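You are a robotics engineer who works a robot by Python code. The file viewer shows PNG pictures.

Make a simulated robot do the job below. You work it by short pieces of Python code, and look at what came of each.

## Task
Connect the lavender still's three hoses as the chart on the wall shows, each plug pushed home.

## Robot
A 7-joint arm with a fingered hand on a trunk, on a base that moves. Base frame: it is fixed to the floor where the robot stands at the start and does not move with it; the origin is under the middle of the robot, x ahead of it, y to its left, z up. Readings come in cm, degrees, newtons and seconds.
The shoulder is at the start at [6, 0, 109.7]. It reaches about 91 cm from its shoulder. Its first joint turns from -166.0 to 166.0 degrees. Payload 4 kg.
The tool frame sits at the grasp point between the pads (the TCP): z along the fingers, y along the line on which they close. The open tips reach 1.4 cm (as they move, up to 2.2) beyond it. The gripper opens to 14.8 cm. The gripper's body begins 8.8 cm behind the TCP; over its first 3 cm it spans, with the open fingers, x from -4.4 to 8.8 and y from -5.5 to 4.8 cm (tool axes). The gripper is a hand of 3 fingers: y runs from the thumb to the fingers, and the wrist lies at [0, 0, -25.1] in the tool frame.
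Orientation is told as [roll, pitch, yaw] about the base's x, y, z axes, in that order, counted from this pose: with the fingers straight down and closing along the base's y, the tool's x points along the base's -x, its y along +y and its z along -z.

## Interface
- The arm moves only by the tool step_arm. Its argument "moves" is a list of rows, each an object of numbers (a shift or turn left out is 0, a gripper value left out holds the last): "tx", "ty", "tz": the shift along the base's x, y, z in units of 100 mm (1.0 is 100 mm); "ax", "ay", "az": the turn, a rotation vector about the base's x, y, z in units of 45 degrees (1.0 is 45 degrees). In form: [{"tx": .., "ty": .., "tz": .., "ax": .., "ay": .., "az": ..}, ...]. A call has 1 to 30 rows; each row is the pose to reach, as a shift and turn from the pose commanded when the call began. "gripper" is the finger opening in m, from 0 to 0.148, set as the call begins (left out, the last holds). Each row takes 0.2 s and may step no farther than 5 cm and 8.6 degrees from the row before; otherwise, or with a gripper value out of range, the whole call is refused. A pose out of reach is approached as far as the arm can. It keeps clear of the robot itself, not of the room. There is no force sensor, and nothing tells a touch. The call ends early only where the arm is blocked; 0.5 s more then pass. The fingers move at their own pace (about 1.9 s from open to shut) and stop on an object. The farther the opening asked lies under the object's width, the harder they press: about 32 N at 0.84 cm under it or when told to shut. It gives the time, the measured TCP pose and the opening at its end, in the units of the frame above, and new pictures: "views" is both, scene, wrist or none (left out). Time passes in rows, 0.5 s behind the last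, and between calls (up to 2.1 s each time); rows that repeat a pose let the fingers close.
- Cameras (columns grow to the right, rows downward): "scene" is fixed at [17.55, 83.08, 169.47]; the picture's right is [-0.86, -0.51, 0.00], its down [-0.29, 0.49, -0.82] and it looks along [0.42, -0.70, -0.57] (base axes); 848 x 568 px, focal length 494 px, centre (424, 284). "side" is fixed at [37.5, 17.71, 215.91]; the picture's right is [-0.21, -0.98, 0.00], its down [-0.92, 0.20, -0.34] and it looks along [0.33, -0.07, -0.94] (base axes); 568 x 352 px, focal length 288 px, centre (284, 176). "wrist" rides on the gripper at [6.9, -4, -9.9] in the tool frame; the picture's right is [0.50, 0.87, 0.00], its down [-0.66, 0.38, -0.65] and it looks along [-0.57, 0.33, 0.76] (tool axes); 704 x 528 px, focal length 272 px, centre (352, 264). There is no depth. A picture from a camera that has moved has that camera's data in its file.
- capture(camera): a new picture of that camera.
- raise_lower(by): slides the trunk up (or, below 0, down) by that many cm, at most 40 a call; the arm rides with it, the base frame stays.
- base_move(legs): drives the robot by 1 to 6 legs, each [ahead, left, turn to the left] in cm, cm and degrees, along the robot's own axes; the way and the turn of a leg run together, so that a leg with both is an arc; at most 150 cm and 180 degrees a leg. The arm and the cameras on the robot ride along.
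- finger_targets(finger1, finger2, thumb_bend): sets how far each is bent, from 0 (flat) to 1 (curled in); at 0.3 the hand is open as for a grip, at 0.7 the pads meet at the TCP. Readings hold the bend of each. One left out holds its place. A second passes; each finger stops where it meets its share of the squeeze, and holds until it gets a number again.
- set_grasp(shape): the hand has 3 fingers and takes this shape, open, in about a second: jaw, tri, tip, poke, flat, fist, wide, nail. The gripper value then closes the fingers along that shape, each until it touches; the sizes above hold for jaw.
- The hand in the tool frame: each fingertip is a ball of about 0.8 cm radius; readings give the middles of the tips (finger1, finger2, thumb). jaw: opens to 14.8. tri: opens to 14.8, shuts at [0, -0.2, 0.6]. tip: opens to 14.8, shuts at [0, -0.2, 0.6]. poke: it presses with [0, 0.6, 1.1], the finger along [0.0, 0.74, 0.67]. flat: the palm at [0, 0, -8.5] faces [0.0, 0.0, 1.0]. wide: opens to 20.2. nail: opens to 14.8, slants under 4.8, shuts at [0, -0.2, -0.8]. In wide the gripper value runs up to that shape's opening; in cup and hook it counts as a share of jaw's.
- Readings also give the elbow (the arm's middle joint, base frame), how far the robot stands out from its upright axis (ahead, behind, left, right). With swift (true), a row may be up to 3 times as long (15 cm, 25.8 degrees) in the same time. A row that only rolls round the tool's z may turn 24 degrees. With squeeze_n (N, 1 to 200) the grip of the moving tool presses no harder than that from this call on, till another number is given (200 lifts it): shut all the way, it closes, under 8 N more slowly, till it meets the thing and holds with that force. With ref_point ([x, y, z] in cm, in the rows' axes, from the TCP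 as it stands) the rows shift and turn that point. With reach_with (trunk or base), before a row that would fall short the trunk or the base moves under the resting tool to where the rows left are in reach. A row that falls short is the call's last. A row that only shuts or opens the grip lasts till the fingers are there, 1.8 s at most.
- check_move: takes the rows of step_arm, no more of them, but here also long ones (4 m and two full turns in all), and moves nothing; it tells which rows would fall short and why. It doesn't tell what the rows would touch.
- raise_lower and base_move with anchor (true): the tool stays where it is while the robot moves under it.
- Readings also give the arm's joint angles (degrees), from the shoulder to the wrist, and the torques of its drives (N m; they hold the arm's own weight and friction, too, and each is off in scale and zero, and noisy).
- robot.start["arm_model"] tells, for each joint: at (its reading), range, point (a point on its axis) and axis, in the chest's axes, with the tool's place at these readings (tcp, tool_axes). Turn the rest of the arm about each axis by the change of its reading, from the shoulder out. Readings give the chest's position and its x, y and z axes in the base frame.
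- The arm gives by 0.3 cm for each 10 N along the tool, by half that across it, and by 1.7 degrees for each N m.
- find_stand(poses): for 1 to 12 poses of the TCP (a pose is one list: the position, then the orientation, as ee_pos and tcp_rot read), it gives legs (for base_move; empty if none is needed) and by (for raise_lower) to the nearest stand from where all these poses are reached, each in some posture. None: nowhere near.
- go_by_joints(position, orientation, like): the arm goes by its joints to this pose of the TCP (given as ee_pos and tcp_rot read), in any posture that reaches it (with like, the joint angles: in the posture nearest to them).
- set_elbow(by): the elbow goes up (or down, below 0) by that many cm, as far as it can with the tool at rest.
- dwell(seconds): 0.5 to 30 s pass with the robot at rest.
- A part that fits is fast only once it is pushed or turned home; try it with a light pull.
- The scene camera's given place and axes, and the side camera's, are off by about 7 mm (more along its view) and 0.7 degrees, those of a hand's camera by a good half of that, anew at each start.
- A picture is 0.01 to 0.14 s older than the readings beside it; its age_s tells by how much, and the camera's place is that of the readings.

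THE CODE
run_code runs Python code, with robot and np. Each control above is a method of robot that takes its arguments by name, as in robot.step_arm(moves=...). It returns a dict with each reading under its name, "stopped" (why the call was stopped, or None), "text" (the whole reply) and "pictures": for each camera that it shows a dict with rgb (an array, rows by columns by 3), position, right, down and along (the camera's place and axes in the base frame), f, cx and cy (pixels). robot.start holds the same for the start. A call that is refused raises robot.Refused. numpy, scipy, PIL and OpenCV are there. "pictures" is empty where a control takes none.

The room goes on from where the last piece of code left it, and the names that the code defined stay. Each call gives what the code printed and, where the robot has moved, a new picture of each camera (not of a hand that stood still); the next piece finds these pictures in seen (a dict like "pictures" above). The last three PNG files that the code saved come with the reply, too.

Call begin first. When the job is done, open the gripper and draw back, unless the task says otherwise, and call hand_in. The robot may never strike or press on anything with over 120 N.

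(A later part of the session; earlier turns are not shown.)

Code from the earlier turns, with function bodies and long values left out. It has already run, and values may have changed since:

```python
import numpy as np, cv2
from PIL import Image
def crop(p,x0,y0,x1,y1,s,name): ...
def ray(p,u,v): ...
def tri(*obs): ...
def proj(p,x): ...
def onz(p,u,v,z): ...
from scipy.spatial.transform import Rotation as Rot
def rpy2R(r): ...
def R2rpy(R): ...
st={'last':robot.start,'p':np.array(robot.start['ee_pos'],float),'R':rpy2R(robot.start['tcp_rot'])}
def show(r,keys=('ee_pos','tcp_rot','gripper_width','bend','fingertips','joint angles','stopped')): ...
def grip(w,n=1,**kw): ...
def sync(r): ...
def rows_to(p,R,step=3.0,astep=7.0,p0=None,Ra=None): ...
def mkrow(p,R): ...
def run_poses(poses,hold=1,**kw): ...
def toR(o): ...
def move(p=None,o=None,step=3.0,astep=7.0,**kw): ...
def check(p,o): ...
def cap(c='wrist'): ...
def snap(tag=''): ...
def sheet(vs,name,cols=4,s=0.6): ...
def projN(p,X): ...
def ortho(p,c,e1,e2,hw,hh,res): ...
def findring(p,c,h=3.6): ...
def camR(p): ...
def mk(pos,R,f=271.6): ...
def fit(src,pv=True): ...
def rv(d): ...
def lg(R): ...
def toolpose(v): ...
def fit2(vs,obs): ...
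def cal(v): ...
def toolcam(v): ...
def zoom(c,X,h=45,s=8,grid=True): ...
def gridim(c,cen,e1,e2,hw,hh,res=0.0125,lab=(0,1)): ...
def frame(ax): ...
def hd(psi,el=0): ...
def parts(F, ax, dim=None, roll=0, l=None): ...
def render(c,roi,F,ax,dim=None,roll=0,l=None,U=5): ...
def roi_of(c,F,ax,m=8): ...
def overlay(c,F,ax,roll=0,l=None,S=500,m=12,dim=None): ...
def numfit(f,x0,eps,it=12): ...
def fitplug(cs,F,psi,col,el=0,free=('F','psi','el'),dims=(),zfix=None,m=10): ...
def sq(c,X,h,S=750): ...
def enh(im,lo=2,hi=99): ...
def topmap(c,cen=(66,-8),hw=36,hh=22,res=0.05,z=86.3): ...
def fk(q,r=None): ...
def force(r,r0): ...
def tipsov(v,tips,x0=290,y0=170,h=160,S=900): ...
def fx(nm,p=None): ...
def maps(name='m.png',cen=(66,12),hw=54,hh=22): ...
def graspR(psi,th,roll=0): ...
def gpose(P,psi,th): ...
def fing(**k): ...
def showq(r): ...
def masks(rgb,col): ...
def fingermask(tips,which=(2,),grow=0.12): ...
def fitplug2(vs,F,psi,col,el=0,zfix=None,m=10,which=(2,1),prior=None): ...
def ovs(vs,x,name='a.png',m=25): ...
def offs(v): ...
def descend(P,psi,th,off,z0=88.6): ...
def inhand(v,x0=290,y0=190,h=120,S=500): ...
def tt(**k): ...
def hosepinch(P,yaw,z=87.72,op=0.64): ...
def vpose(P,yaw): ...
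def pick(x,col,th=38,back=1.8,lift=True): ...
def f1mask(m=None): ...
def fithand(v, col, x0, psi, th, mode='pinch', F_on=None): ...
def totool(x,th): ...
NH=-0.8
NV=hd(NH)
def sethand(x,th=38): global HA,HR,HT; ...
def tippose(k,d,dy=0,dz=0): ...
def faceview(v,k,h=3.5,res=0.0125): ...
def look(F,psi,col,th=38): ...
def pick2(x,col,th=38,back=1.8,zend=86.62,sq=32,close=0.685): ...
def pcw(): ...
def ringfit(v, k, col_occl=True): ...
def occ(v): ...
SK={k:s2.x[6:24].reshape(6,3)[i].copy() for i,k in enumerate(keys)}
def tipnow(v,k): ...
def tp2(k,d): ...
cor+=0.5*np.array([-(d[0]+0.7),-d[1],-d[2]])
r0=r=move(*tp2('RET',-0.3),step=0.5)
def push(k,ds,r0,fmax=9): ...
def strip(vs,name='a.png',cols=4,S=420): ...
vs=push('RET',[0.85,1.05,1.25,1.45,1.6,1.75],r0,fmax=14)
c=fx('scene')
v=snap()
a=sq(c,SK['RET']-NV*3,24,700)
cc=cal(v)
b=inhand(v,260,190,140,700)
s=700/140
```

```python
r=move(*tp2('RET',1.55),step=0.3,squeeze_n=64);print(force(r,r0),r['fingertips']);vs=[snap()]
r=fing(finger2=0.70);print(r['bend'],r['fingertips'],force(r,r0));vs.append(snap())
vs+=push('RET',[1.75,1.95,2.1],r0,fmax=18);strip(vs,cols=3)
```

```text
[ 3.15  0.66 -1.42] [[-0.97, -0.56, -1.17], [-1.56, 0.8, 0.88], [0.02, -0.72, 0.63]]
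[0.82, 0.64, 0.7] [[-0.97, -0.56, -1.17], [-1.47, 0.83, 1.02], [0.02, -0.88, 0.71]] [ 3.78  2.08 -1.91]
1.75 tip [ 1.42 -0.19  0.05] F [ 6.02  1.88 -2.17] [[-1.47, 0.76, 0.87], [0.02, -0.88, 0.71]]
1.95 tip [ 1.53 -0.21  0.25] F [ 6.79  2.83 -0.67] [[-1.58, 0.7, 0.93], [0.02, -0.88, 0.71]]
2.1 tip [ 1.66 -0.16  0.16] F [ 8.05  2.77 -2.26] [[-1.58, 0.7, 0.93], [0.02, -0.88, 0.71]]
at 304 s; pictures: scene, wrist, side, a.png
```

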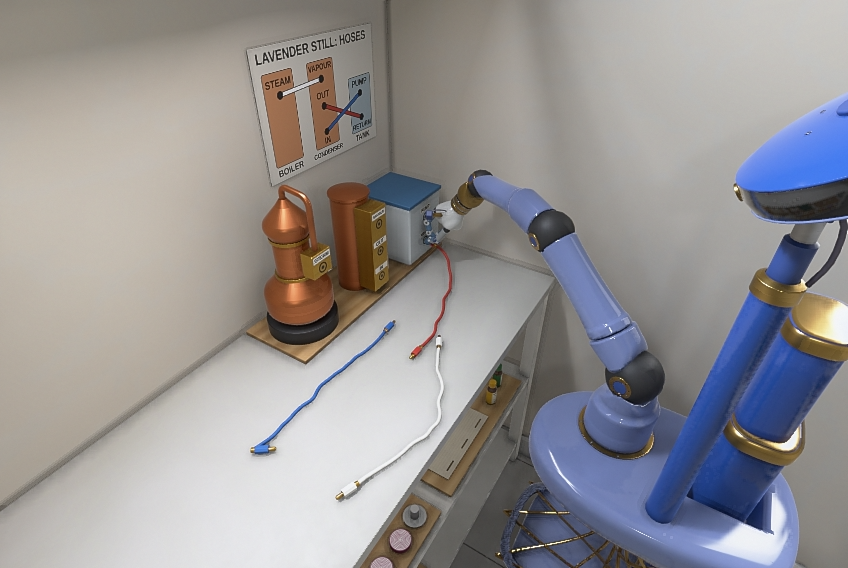

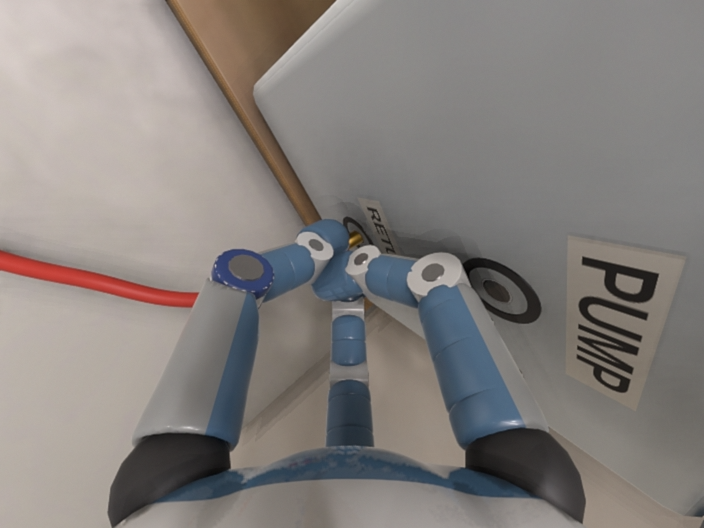

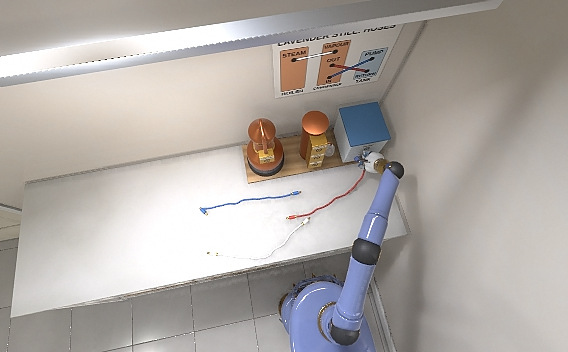

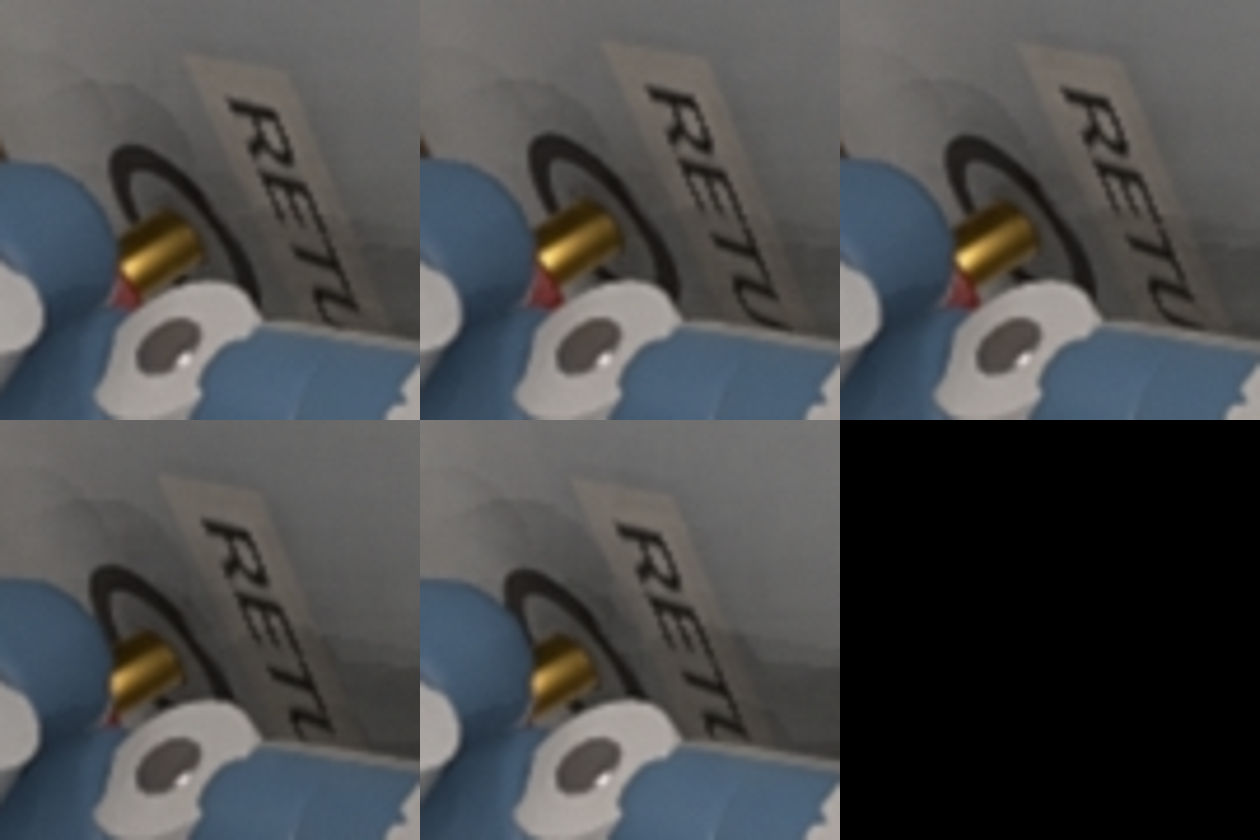

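```python
r=move(*tp2('RET',1.65),step=0.3,squeeze_n=32);print(force(r,r0),r['fingertips']);vs=[snap()]
r=fing(thumb_bend=0.665,finger2=0.635);print(r['bend'],r['fingertips'],force(r,r0));vs.append(snap())
r=fing(thumb_bend=0.64,finger2=0.61);print(r['bend'],r['fingertips'],force(r,r0));vs.append(snap())
r=fing(thumb_bend=0.60,finger2=0.60);print(r['bend'],r['fingertips'],force(r,r0));vs.append(snap())
Image.fromarray(np.hstack([inhand(v,280,190,130,450) for v in vs])).save('a.png')
Image.fromarray(sq(fx('scene'),SK['RET']-NV*3,24,700)).save('b.png')
```

```text
[ 3.16  3.06 -2.42] [[-1.0, -0.49, -1.17], [-1.37, 0.8, 0.92], [0.02, -0.8, 0.6]]
[0.82, 0.64, 0.66] [[-0.95, -0.52, -1.2], [-1.48, 0.89, 0.9], [0.05, -1.7, 0.66]] [0.82 3.16 0.58]
[0.82, 0.61, 0.64] [[-0.95, -0.52, -1.2], [-2.08, 1.18, 0.7], [0.07, -1.9, 0.63]] [-0.87  0.69  0.93]
[0.82, 0.6, 0.6] [[-0.95, -0.52, -1.2], [-2.31, 1.31, 0.67], [-0.05, -2.56, 0.53]] [-0.99  0.86  0.99]
at 308 s; pictures: scene, wrist, side, a.png, b.png
```

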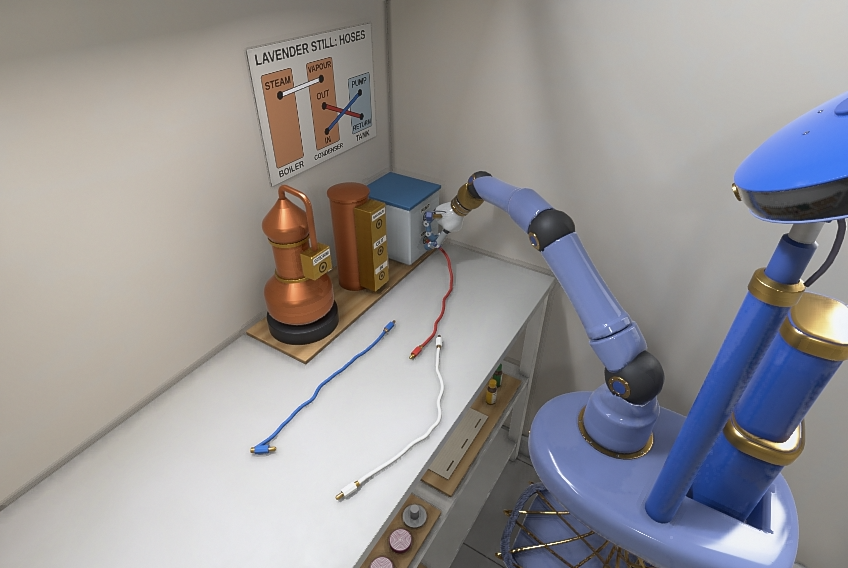

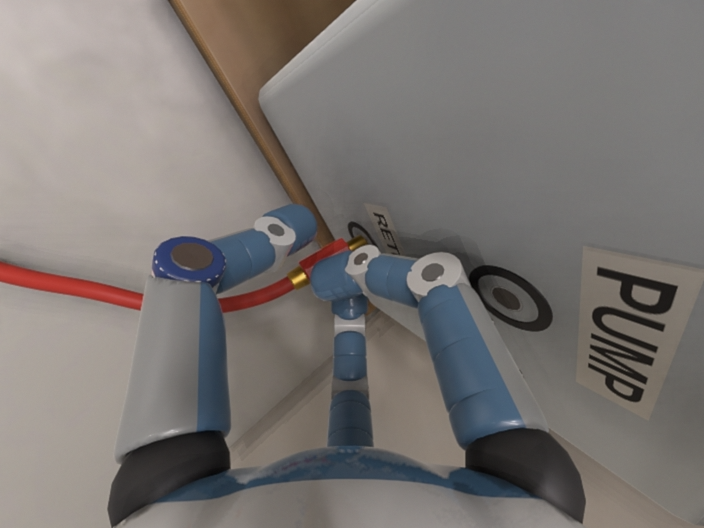

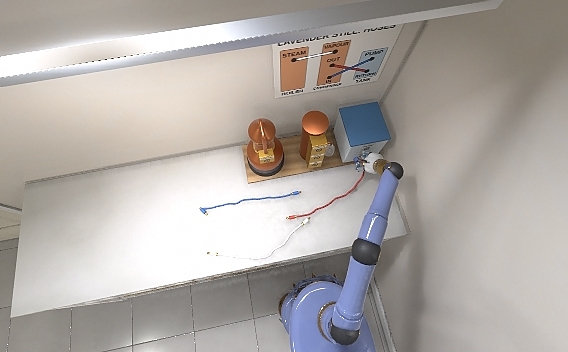

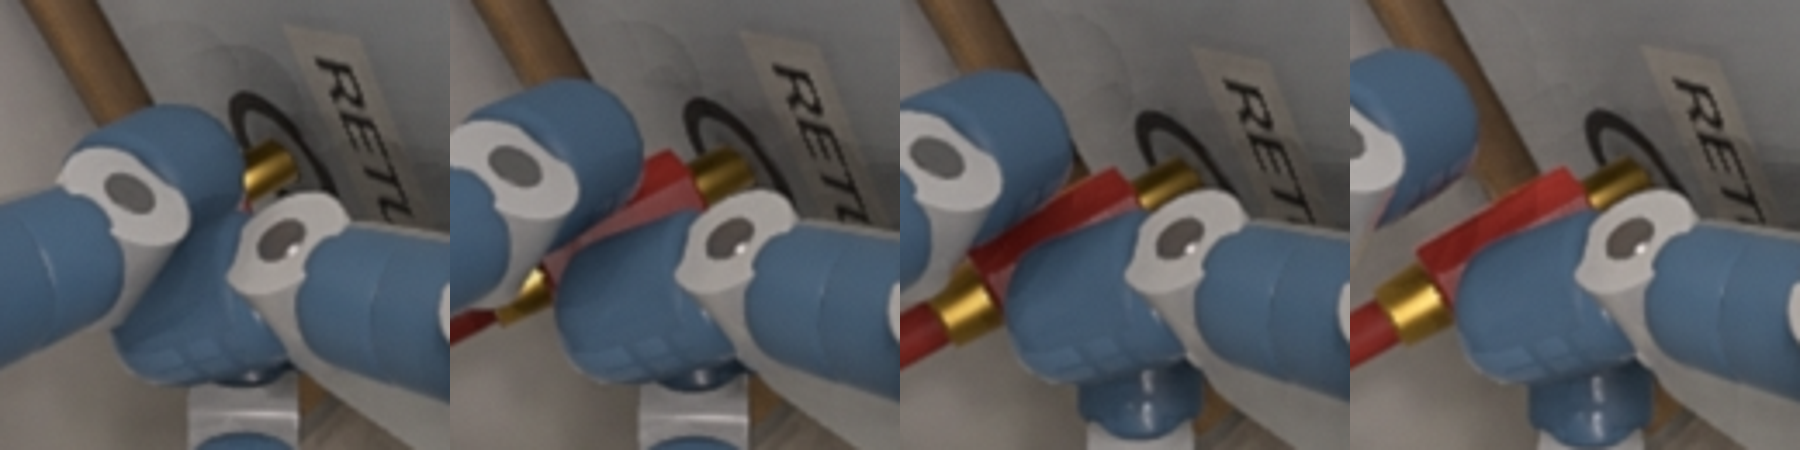

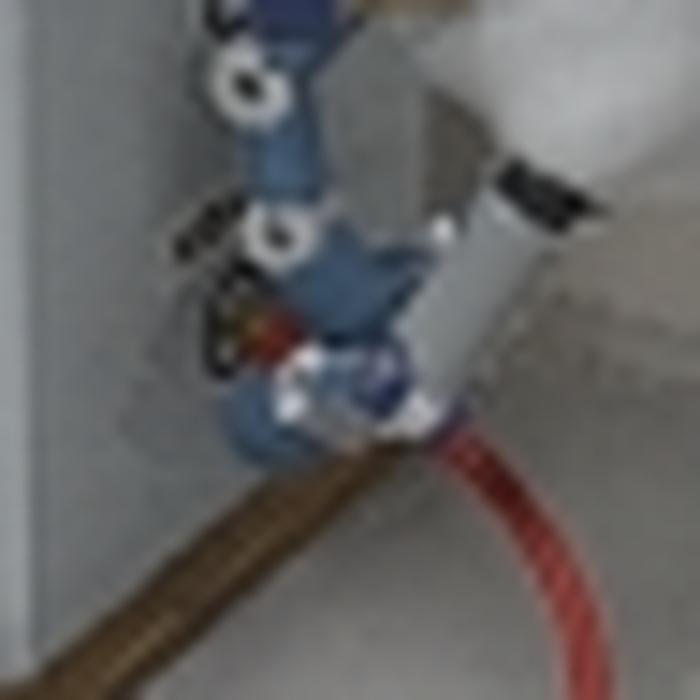

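```python
r=move(st['p']+[-0.7,0,1.0],step=0.5);r=move(st['p']+[-3,0,1.5],step=1);va=snap()
r=move(*gpose(SK['RET']+[-8,1,3],-20,30),step=1.5);vb=snap()
r=move(*gpose(SK['RET']+[-9,-1,4],10,45),step=1.5);vc=snap()
def fitsock(vs,k,col,x0=(0.5,0,0),which=(2,1),useF1=True):
    cs=[cal(v) for v in vs];S_=SK[k]
    # per-view shift so that the ring is where it should be is left out; depth, heading, elevation
    def pose(x): 
        a=hd(x[1],x[2]);return S_+np.array([0,x[3],x[4]])+a*(x[0]-1.4),a
    F,a=pose(np.r_[x0,0,0]);rois=[roi_of(c,F,a,14) for c in cs]
    Ms=[[None if q is None else cv2.GaussianBlur(q,(0,0),0.6) for q in masks(c['rgb'][r[1]:r[3],r[0]:r[2]],col)] for c,r in zip(cs,rois)]
    Ws=[1.0-np.maximum(fingermask(v['tips'],which),f1mask()*useF1)[r[1]:r[3],r[0]:r[2]] for v,r in zip(vs,rois)]
    def f(x):
        F,a=pose(x);out=[]
        for c,r,(b,bd),w in zip(cs,rois,Ms,Ws):
            im=render(c,r,F,a)
            if bd is not None: out.append(((im[...,1]+im[...,2]-bd)*w).ravel())
            else: out.append(((im[...,0]-b)*w).ravel())
        out.append(x[3:]/0.05*2);return np.concatenate(out)
    x,e,sd=numfit(f,np.r_[x0,0,0],[.04,1,1,.03,.03],20);F,a=pose(x)
    Image.fromarray(np.hstack([overlay(c,F,a,m=14) for c in cs])).save('a.png')
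    return x,e,sd
print(fitsock([va,vb,vc],'RET','red'))
```

```text
(array([ 0.42, -5.88,  8.37,  0.04,  0.  ]), 329.05968103766696, array([0.01, 0.36, 0.68, 0.02, 0.02]))
at 313 s; pictures: scene, wrist, side, a.png
```

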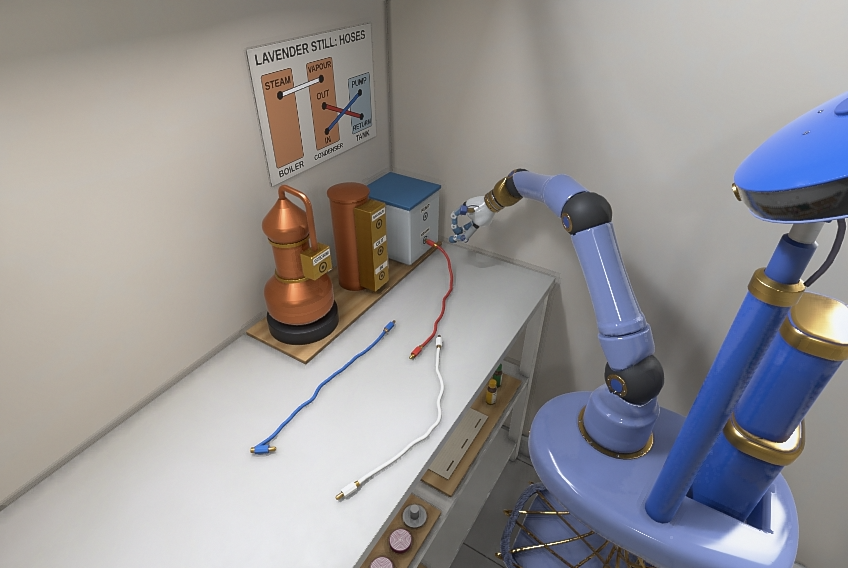

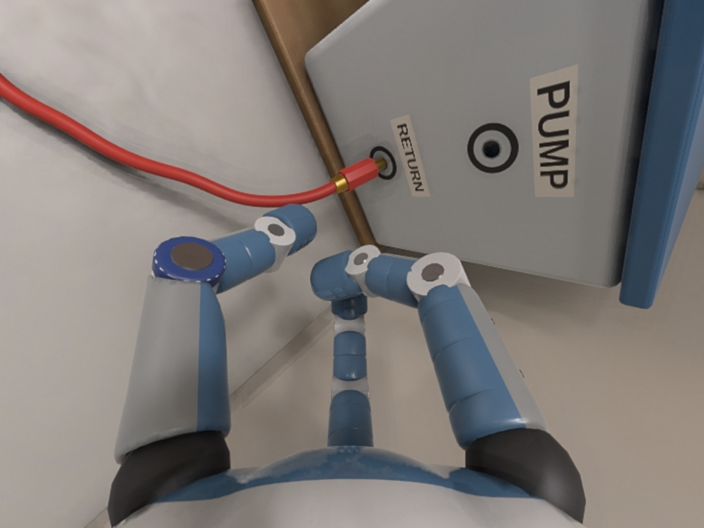

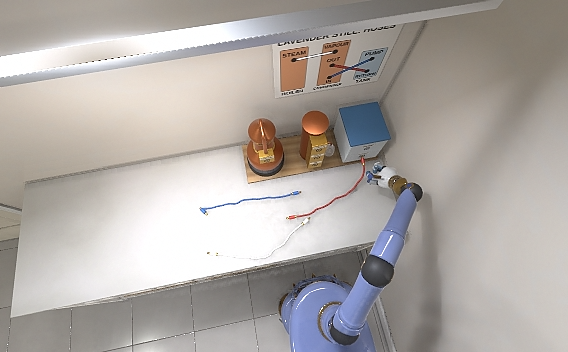

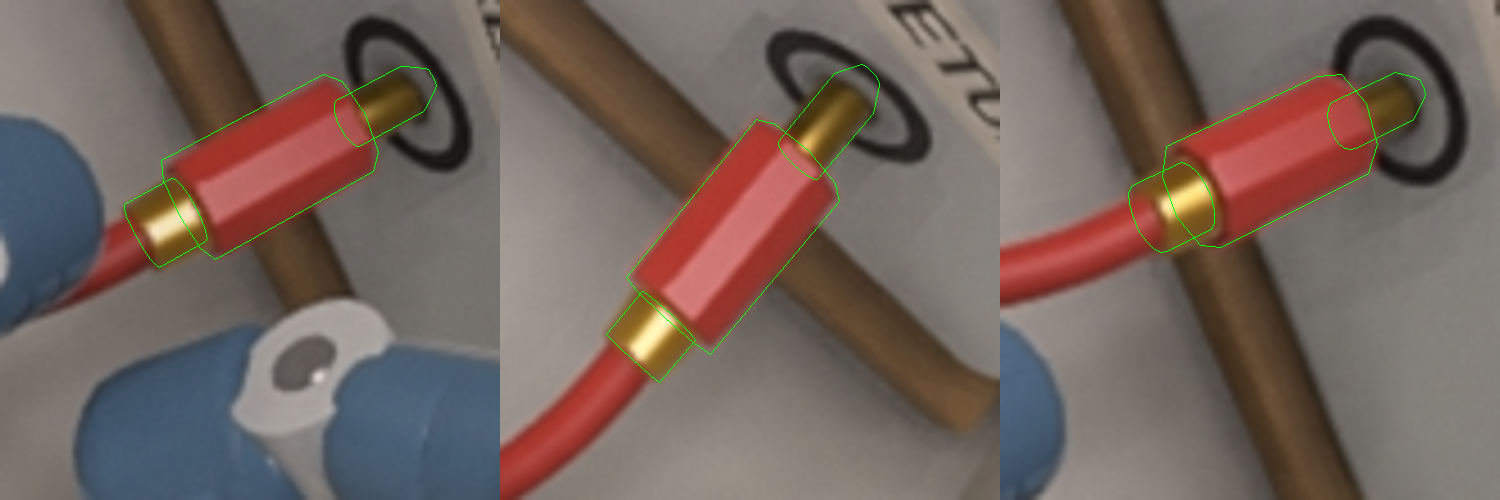

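```python
def R2p(psi,th,el=0):
    n=hd(psi);u=np.array([0,0,1.]);t=np.radians(th+el)
    z=n*np.sin(t)-u*np.cos(t);y=n*np.cos(t)+u*np.sin(t);return np.stack([np.cross(y,z),y,z],1)
PC2=np.array([0,0.97,0.8]);PL2=np.array([0,0.58,0.92])
def pose2(P,psi,th,pc=PC2):
    R=R2p(psi,th);return np.array(P,float)-R@pc,R
tt(finger1=0.612,finger2=0.612);tt(thumb_bend=1.0);robot.dwell(seconds=0.8)
xs=np.array([0.42,-5.9,8.4,0.04,0]);a=hd(xs[1],xs[2]);G=SK['RET']+[0,xs[3],xs[4]]+a*(xs[0]-1.4-2.0);print(G)
r=move(*pose2(G+[-5,0,4],-3,25),step=1.5);showq(r);va=snap()
r=move(*pose2(G+[-1,0,2.5],-3,25),step=1.5);showq(r);vb=snap();off=offs(vb);print(off)
print(fitsock([va],'RET','red',xs[:3],which=(0,1),useF1=False))
```

```text
{'finger1': 0.612, 'finger2': 0.612} [0.61, 0.61, 0.6] [[2.11, 1.2, 0.63], [-2.12, 1.21, 0.54], [-0.05, -2.56, 0.53]]
{'thumb_bend': 1.0} [0.61, 0.61, 1.0] [[2.11, 1.2, 0.63], [-2.12, 1.21, 0.54], [0.05, 2.79, -4.12]]
[ 79.53 -28.6   92.13]
[73.42, -28.49, 96.29] [24.7, -0.2, -92.8] q [18.1, 35.9, -21.8, 65.9, 28.7, 60.8, -40.9] elbow [36.82, -8.21, 121.13] trunk [-39.2, 19.8] None
[77.43, -28.48, 95.04] [24.6, 0.0, -92.9] q [18.7, 44.2, -21.1, 53.6, 29.0, 64.0, -36.9] elbow [40.16, -9.63, 117.31] trunk [-39.2, 19.8] None
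[ 0.12  0.07 -0.01]
(array([ -0.99, -10.57,   0.42,  -0.  ,   0.  ]), 168.2219071414732, array([0.12, 0.65, 1.3 , 0.02, 0.02]))
at 320 s; pictures: scene, wrist, side, a.png
```

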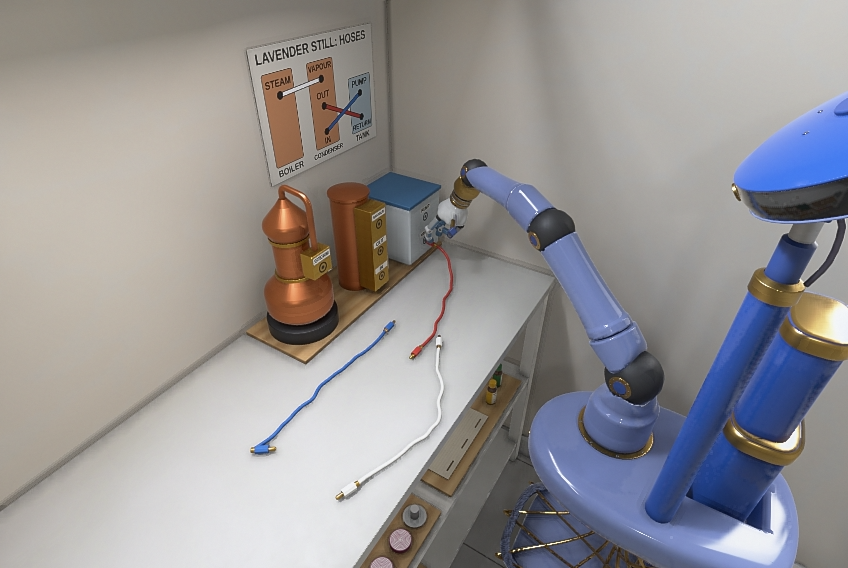

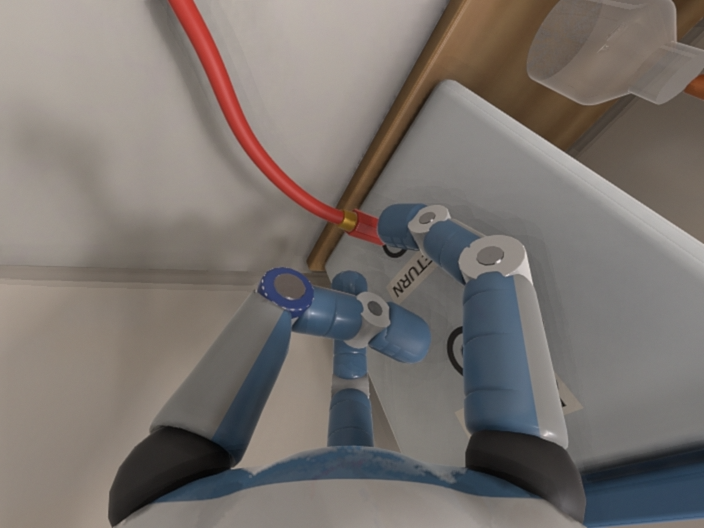

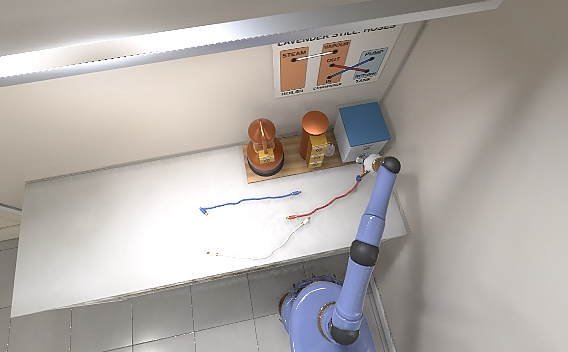

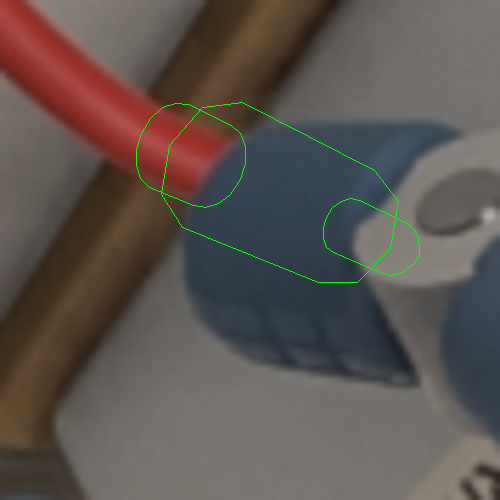

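```python
off=np.array([0.12,0.03,-0.07])
def mv2(P,psi,th,pc,**k): 
    p,R=pose2(P,psi,th,pc);return move(p-off,R,**k)
r=mv2(G+[0,0,1.5],-5.9,22,PC2,step=0.7)
r0=r=mv2(G+[0,0,-0.05],-5.9,22,PC2,step=0.5);vs=[snap()]
robot.step_arm(moves=[{'tx':0}],squeeze_n=50)
def pcnow(r):
    T=np.array(r['fingertips'][:2]).mean(0);return T+np.array([0,0.085,0.2])
for b in (0.645,0.66,0.68):
    r=fing(finger1=b,finger2=b);pc=pcnow(r);print(b,r['fingertips'][:2],force(r,r0))
    r=mv2(G+[0.05,0,0],-5.9,22,pc,step=0.3);print('   ',force(r,r0));vs.append(snap())
def ovsock(v,k,dep,psi,el,x0=290,y0=190,h=130,S=450):
    b=inhand(v,x0,y0,h,S);cc=cal(v);a=hd(psi,el)
    for p in parts(SK[k]+a*(dep-1.4),a)[:3]:
        uv=(projN(cc,p)-[x0,y0])*S/h-0.5; cv2.polylines(b,[cv2.convexHull(uv.round().astype(np.int32))],True,(0,255,0),1)
    return b
Image.fromarray(np.hstack([ovsock(v,'RET',0.42,-5.9,8.4) for v in vs])).save('a.png')
```

```text
0.645 [[1.67, 0.99, 0.62], [-1.6, 1.02, 0.58]] [ 0.84 -0.54 -0.71]
    [ 0.37 -0.18 -0.36]
0.66 [[1.31, 0.64, 0.48], [-1.34, 0.72, 0.58]] [ 0.41 -0.36 -0.34]
    [3.32 0.19 0.14]
0.68 [[1.26, 0.49, 0.74], [-1.15, 0.5, 0.67]] [0.27 0.44 0.45]
    [ 2.91 -1.    0.06]
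at 327 s; pictures: scene, wrist, side, a.png
```

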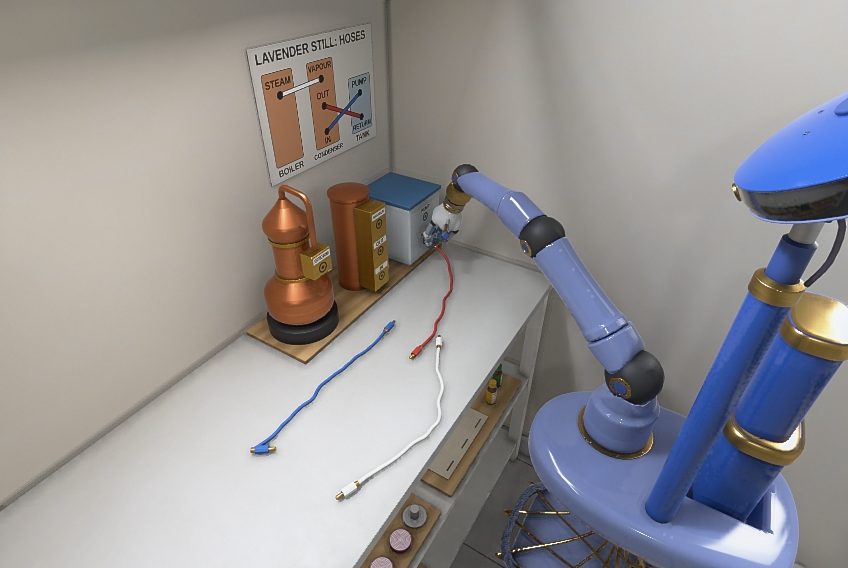

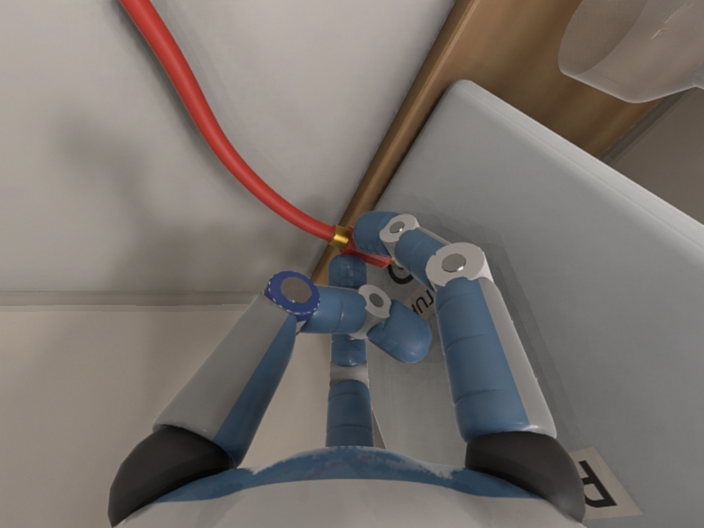

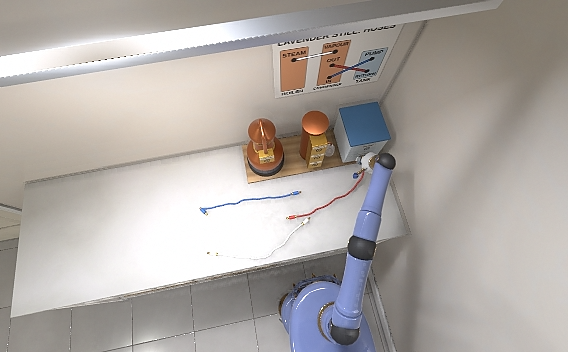

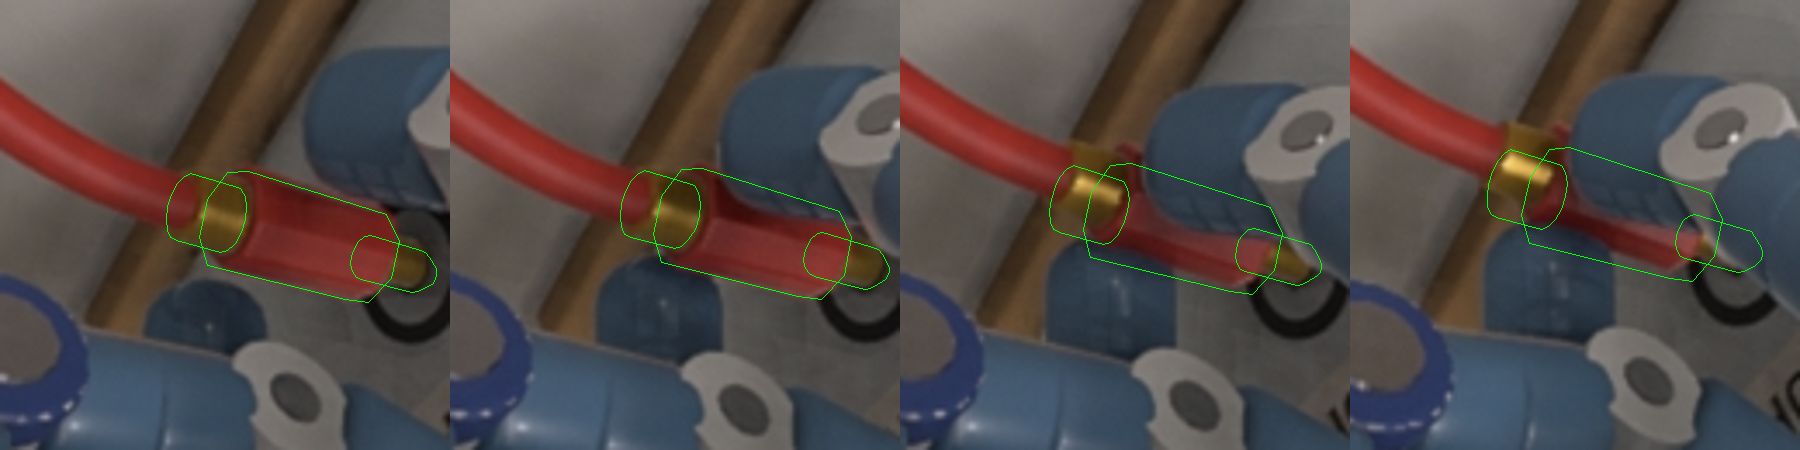

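```python
def fitheld2(v,k,col,x0):
    c=cal(v);S_=SK[k];T=np.array(v['tips'][:2]).mean(0);mid=c['tp']+c['tR']@(T+[0,0.085,0.2])
    roi=(315,215,410,280)
    b,bd=[None if q is None else cv2.GaussianBlur(q,(0,0),0.6) for q in masks(v['rgb'][roi[1]:roi[3],roi[0]:roi[2]],col)]
    w=1.0-fingermask(v['tips'],(0,),0.1)[roi[1]:roi[3],roi[0]:roi[2]]
    if col=='blue': w=w*(1-fingermask(v['tips'],(1,),0.1)[roi[1]:roi[3],roi[0]:roi[2]])
    def pose(x):
        a=hd(x[1],x[2]);return S_+np.array([0,x[3],x[4]])+a*(x[0]-1.4),a
    def f(x):
        F,a=pose(x);im=render(c,roi,F,a);out=[]
        near=cv2.dilate((render(c,roi,*pose(np.r_[x0,0,0]))[...,:2].sum(-1)>0.3).astype(np.uint8),np.ones((9,9),np.uint8))
        if bd is not None: out.append(((im[...,1]+im[...,2]-bd)*w*near).ravel())
        out.append(((im[...,0]-b)*w*near).ravel()*(0.5 if bd is not None else 1))
        q=F+a*((mid-F)@a);out.append([(q-mid)@c['tR'][:,0]/0.05*2]);out.append(x[3:]/0.05*2);return np.concatenate(out)
    x,e,sd=numfit(f,np.r_[x0,0,0],[.04,1,1,.03,.03],15);F,a=pose(x);q=F+a*((mid-F)@a)
    return x,dict(behind=round(-(mid-F)@a,2),above=round((mid-q)[2],2))
for v in vs[1:]: print(fitheld2(v,'RET','red',(0.42,-5.9,10)))
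x,info=fitheld2(vs[-1],'RET','red',(0.42,-5.9,10))
Image.fromarray(np.hstack([ovsock(vs[-1],'RET',*x[:3],S=700),sq(fx('scene'),SK['RET']-NV*3,24,700)])).save('a.png')
```

```text
(array([ 0.46, -6.41,  8.73,  0.  ,  0.  ]), {'behind': np.float64(2.0), 'above': np.float64(-0.01)})
(array([ 0.31, -8.21, 12.02,  0.02, -0.  ]), {'behind': np.float64(1.81), 'above': np.float64(0.27)})
(array([ 0.38, -5.67, 17.2 ,  0.02, -0.01]), {'behind': np.float64(1.84), 'above': np.float64(0.41)})
at 327 s; pictures: a.png
```

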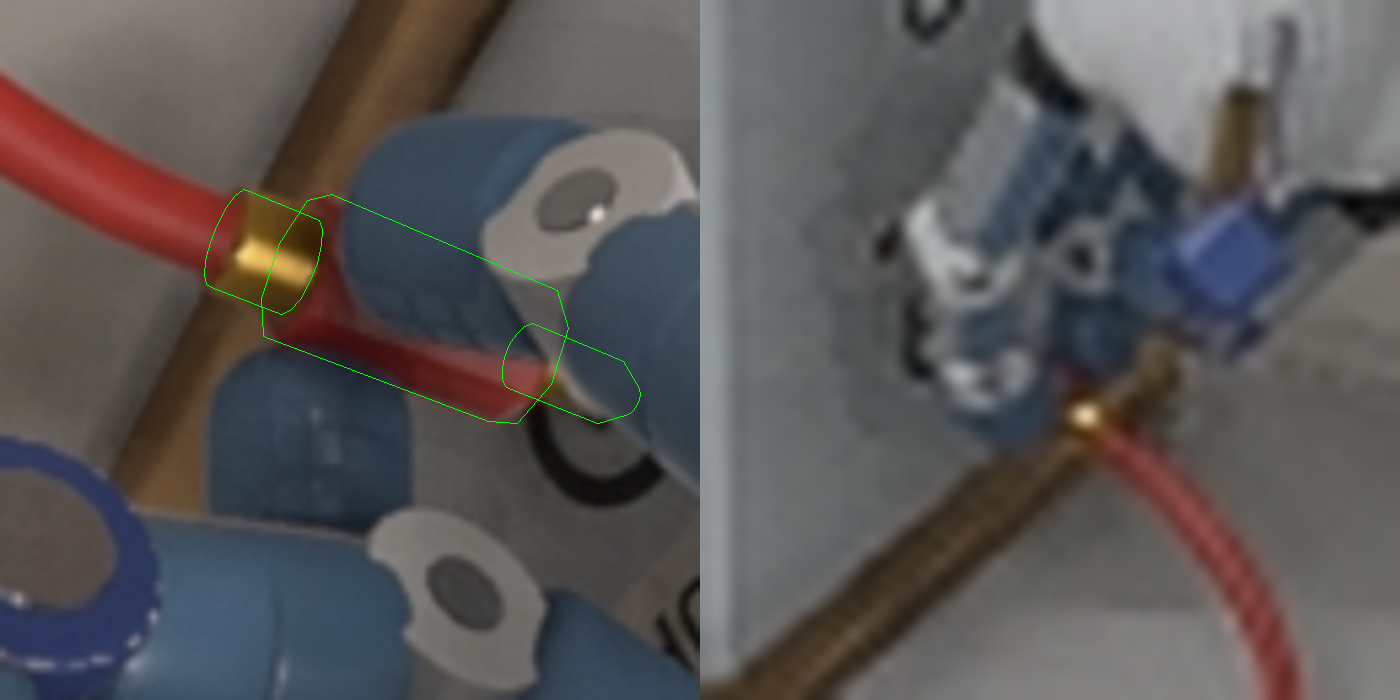

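```python
def swing(k,psi,el,frac=1.0,keepR=0.5):
    a=hd(psi,el);ax=np.cross(a,NV);ang=np.arcsin(np.linalg.norm(ax))*frac;Q=Rot.from_rotvec(ax/np.linalg.norm(ax)*ang).as_matrix()
    pc=pcnow(st['last']);P=st['p']+st['R']@pc;Pn=SK[k]+Q@(P-SK[k]);R=Rot.from_rotvec(ax/np.linalg.norm(ax)*ang*keepR).as_matrix()@st['R']
    return move(Pn-R@pc,R,step=0.3,astep=3)
print(np.degrees(np.arccos(-st['R'][2,2])))
r=swing('RET',x[1],x[2],keepR=0.4);print(force(r,r0),r['fingertips'][:2],np.degrees(np.arccos(-st['R'][2,2])));v=snap()
x,info=fitheld2(v,'RET','red',(0.4,-1,2));print(x,info)
Image.fromarray(np.hstack([ovsock(v,'RET',*x[:3],S=700),sq(fx('scene'),SK['RET']-NV*3,24,700)])).save('a.png')
```

```text
22.00000000000008
[-2.15  1.18  1.5 ] [[0.97, 0.61, 0.61], [-0.98, 0.51, 0.57]] 15.13863873461092
[ 0.72 -2.14 14.83  0.02 -0.01] {'behind': np.float64(2.16), 'above': np.float64(1.14)}
at 329 s; pictures: scene, wrist, side, a.png
```

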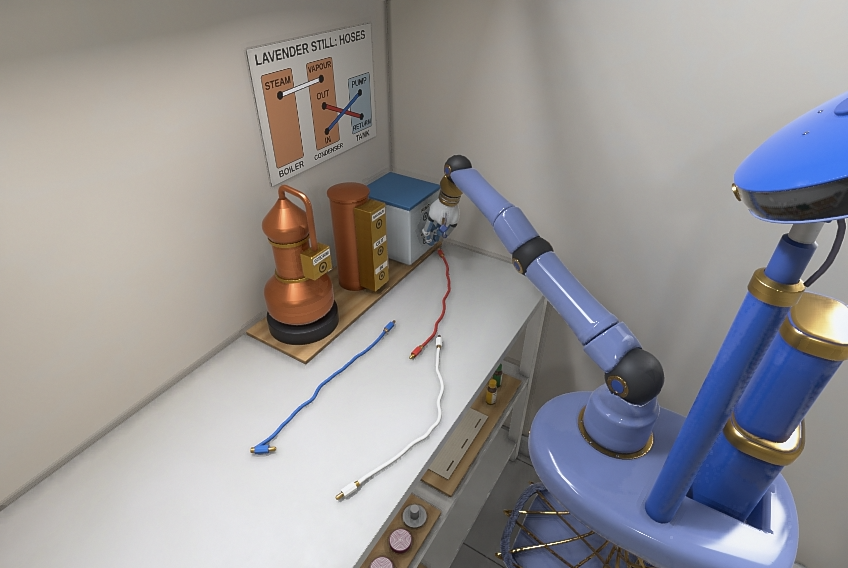

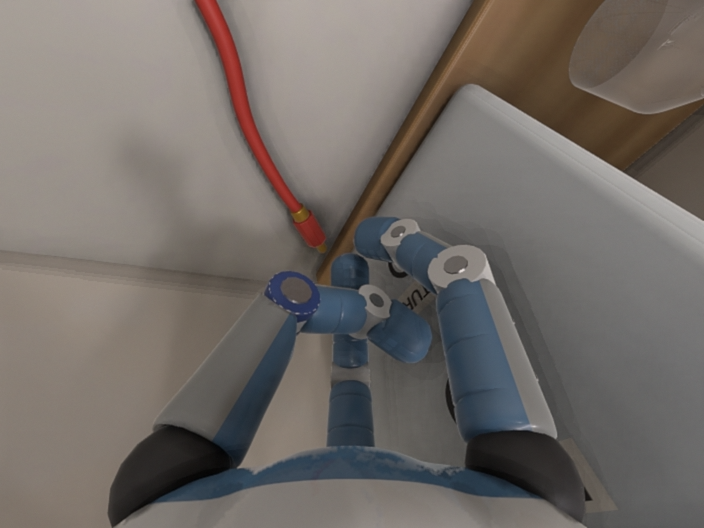

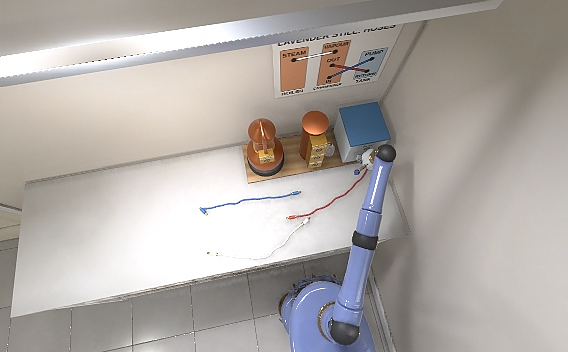

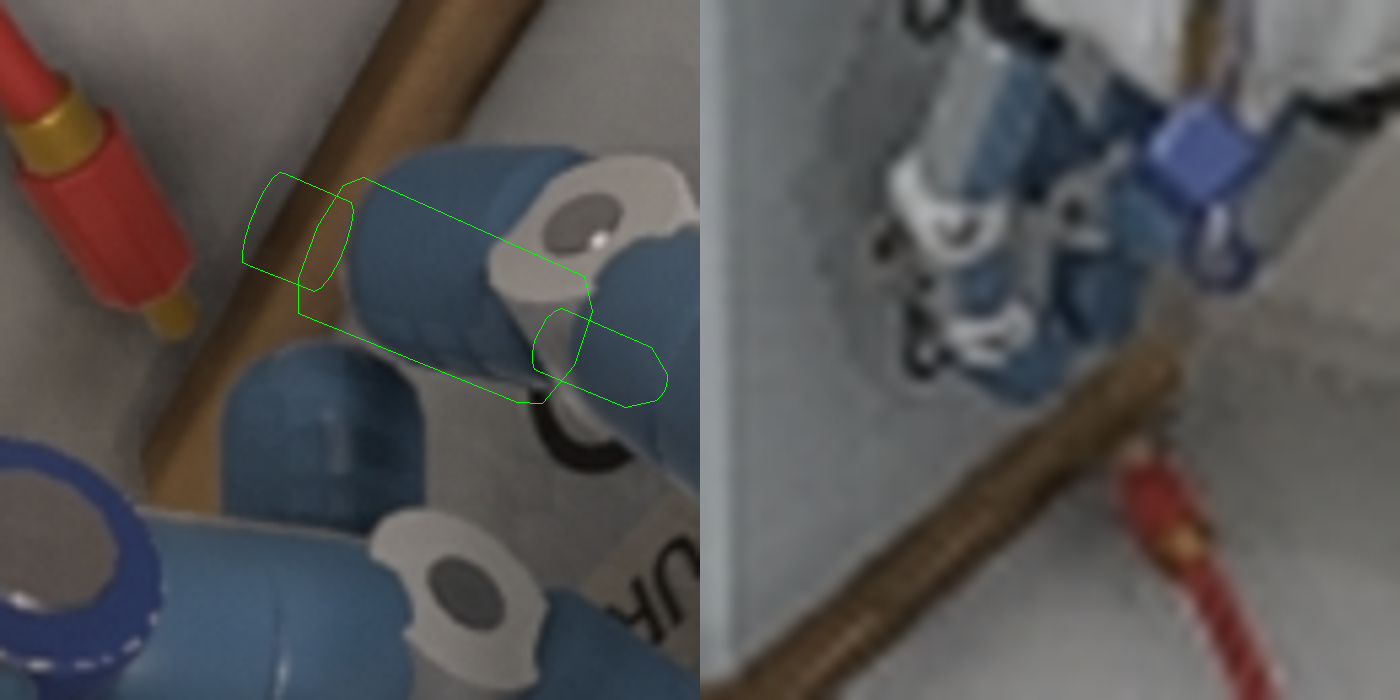

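```python
r=move(st['p']+[-4,0,1.5],step=1.5)
r=fing(finger1=0.64,finger2=0.64)
r=move((71,-22,96),(0,0,-30));showq(r);v=snap()
Image.fromarray(topmap(cal(v),(73,-24),14,10,0.02,86.3)).save('a.png');maps()
```

```text
[70.99, -21.91, 95.79] [-0.3, -0.1, -30.1] q [17.1, 47.1, -11.4, 40.8, 8.1, 92.6, -84.8] elbow [41.61, -8.57, 115.76] trunk [-39.1, 19.9] None
at 335 s; pictures: scene, wrist, side, a.png, m.png
```

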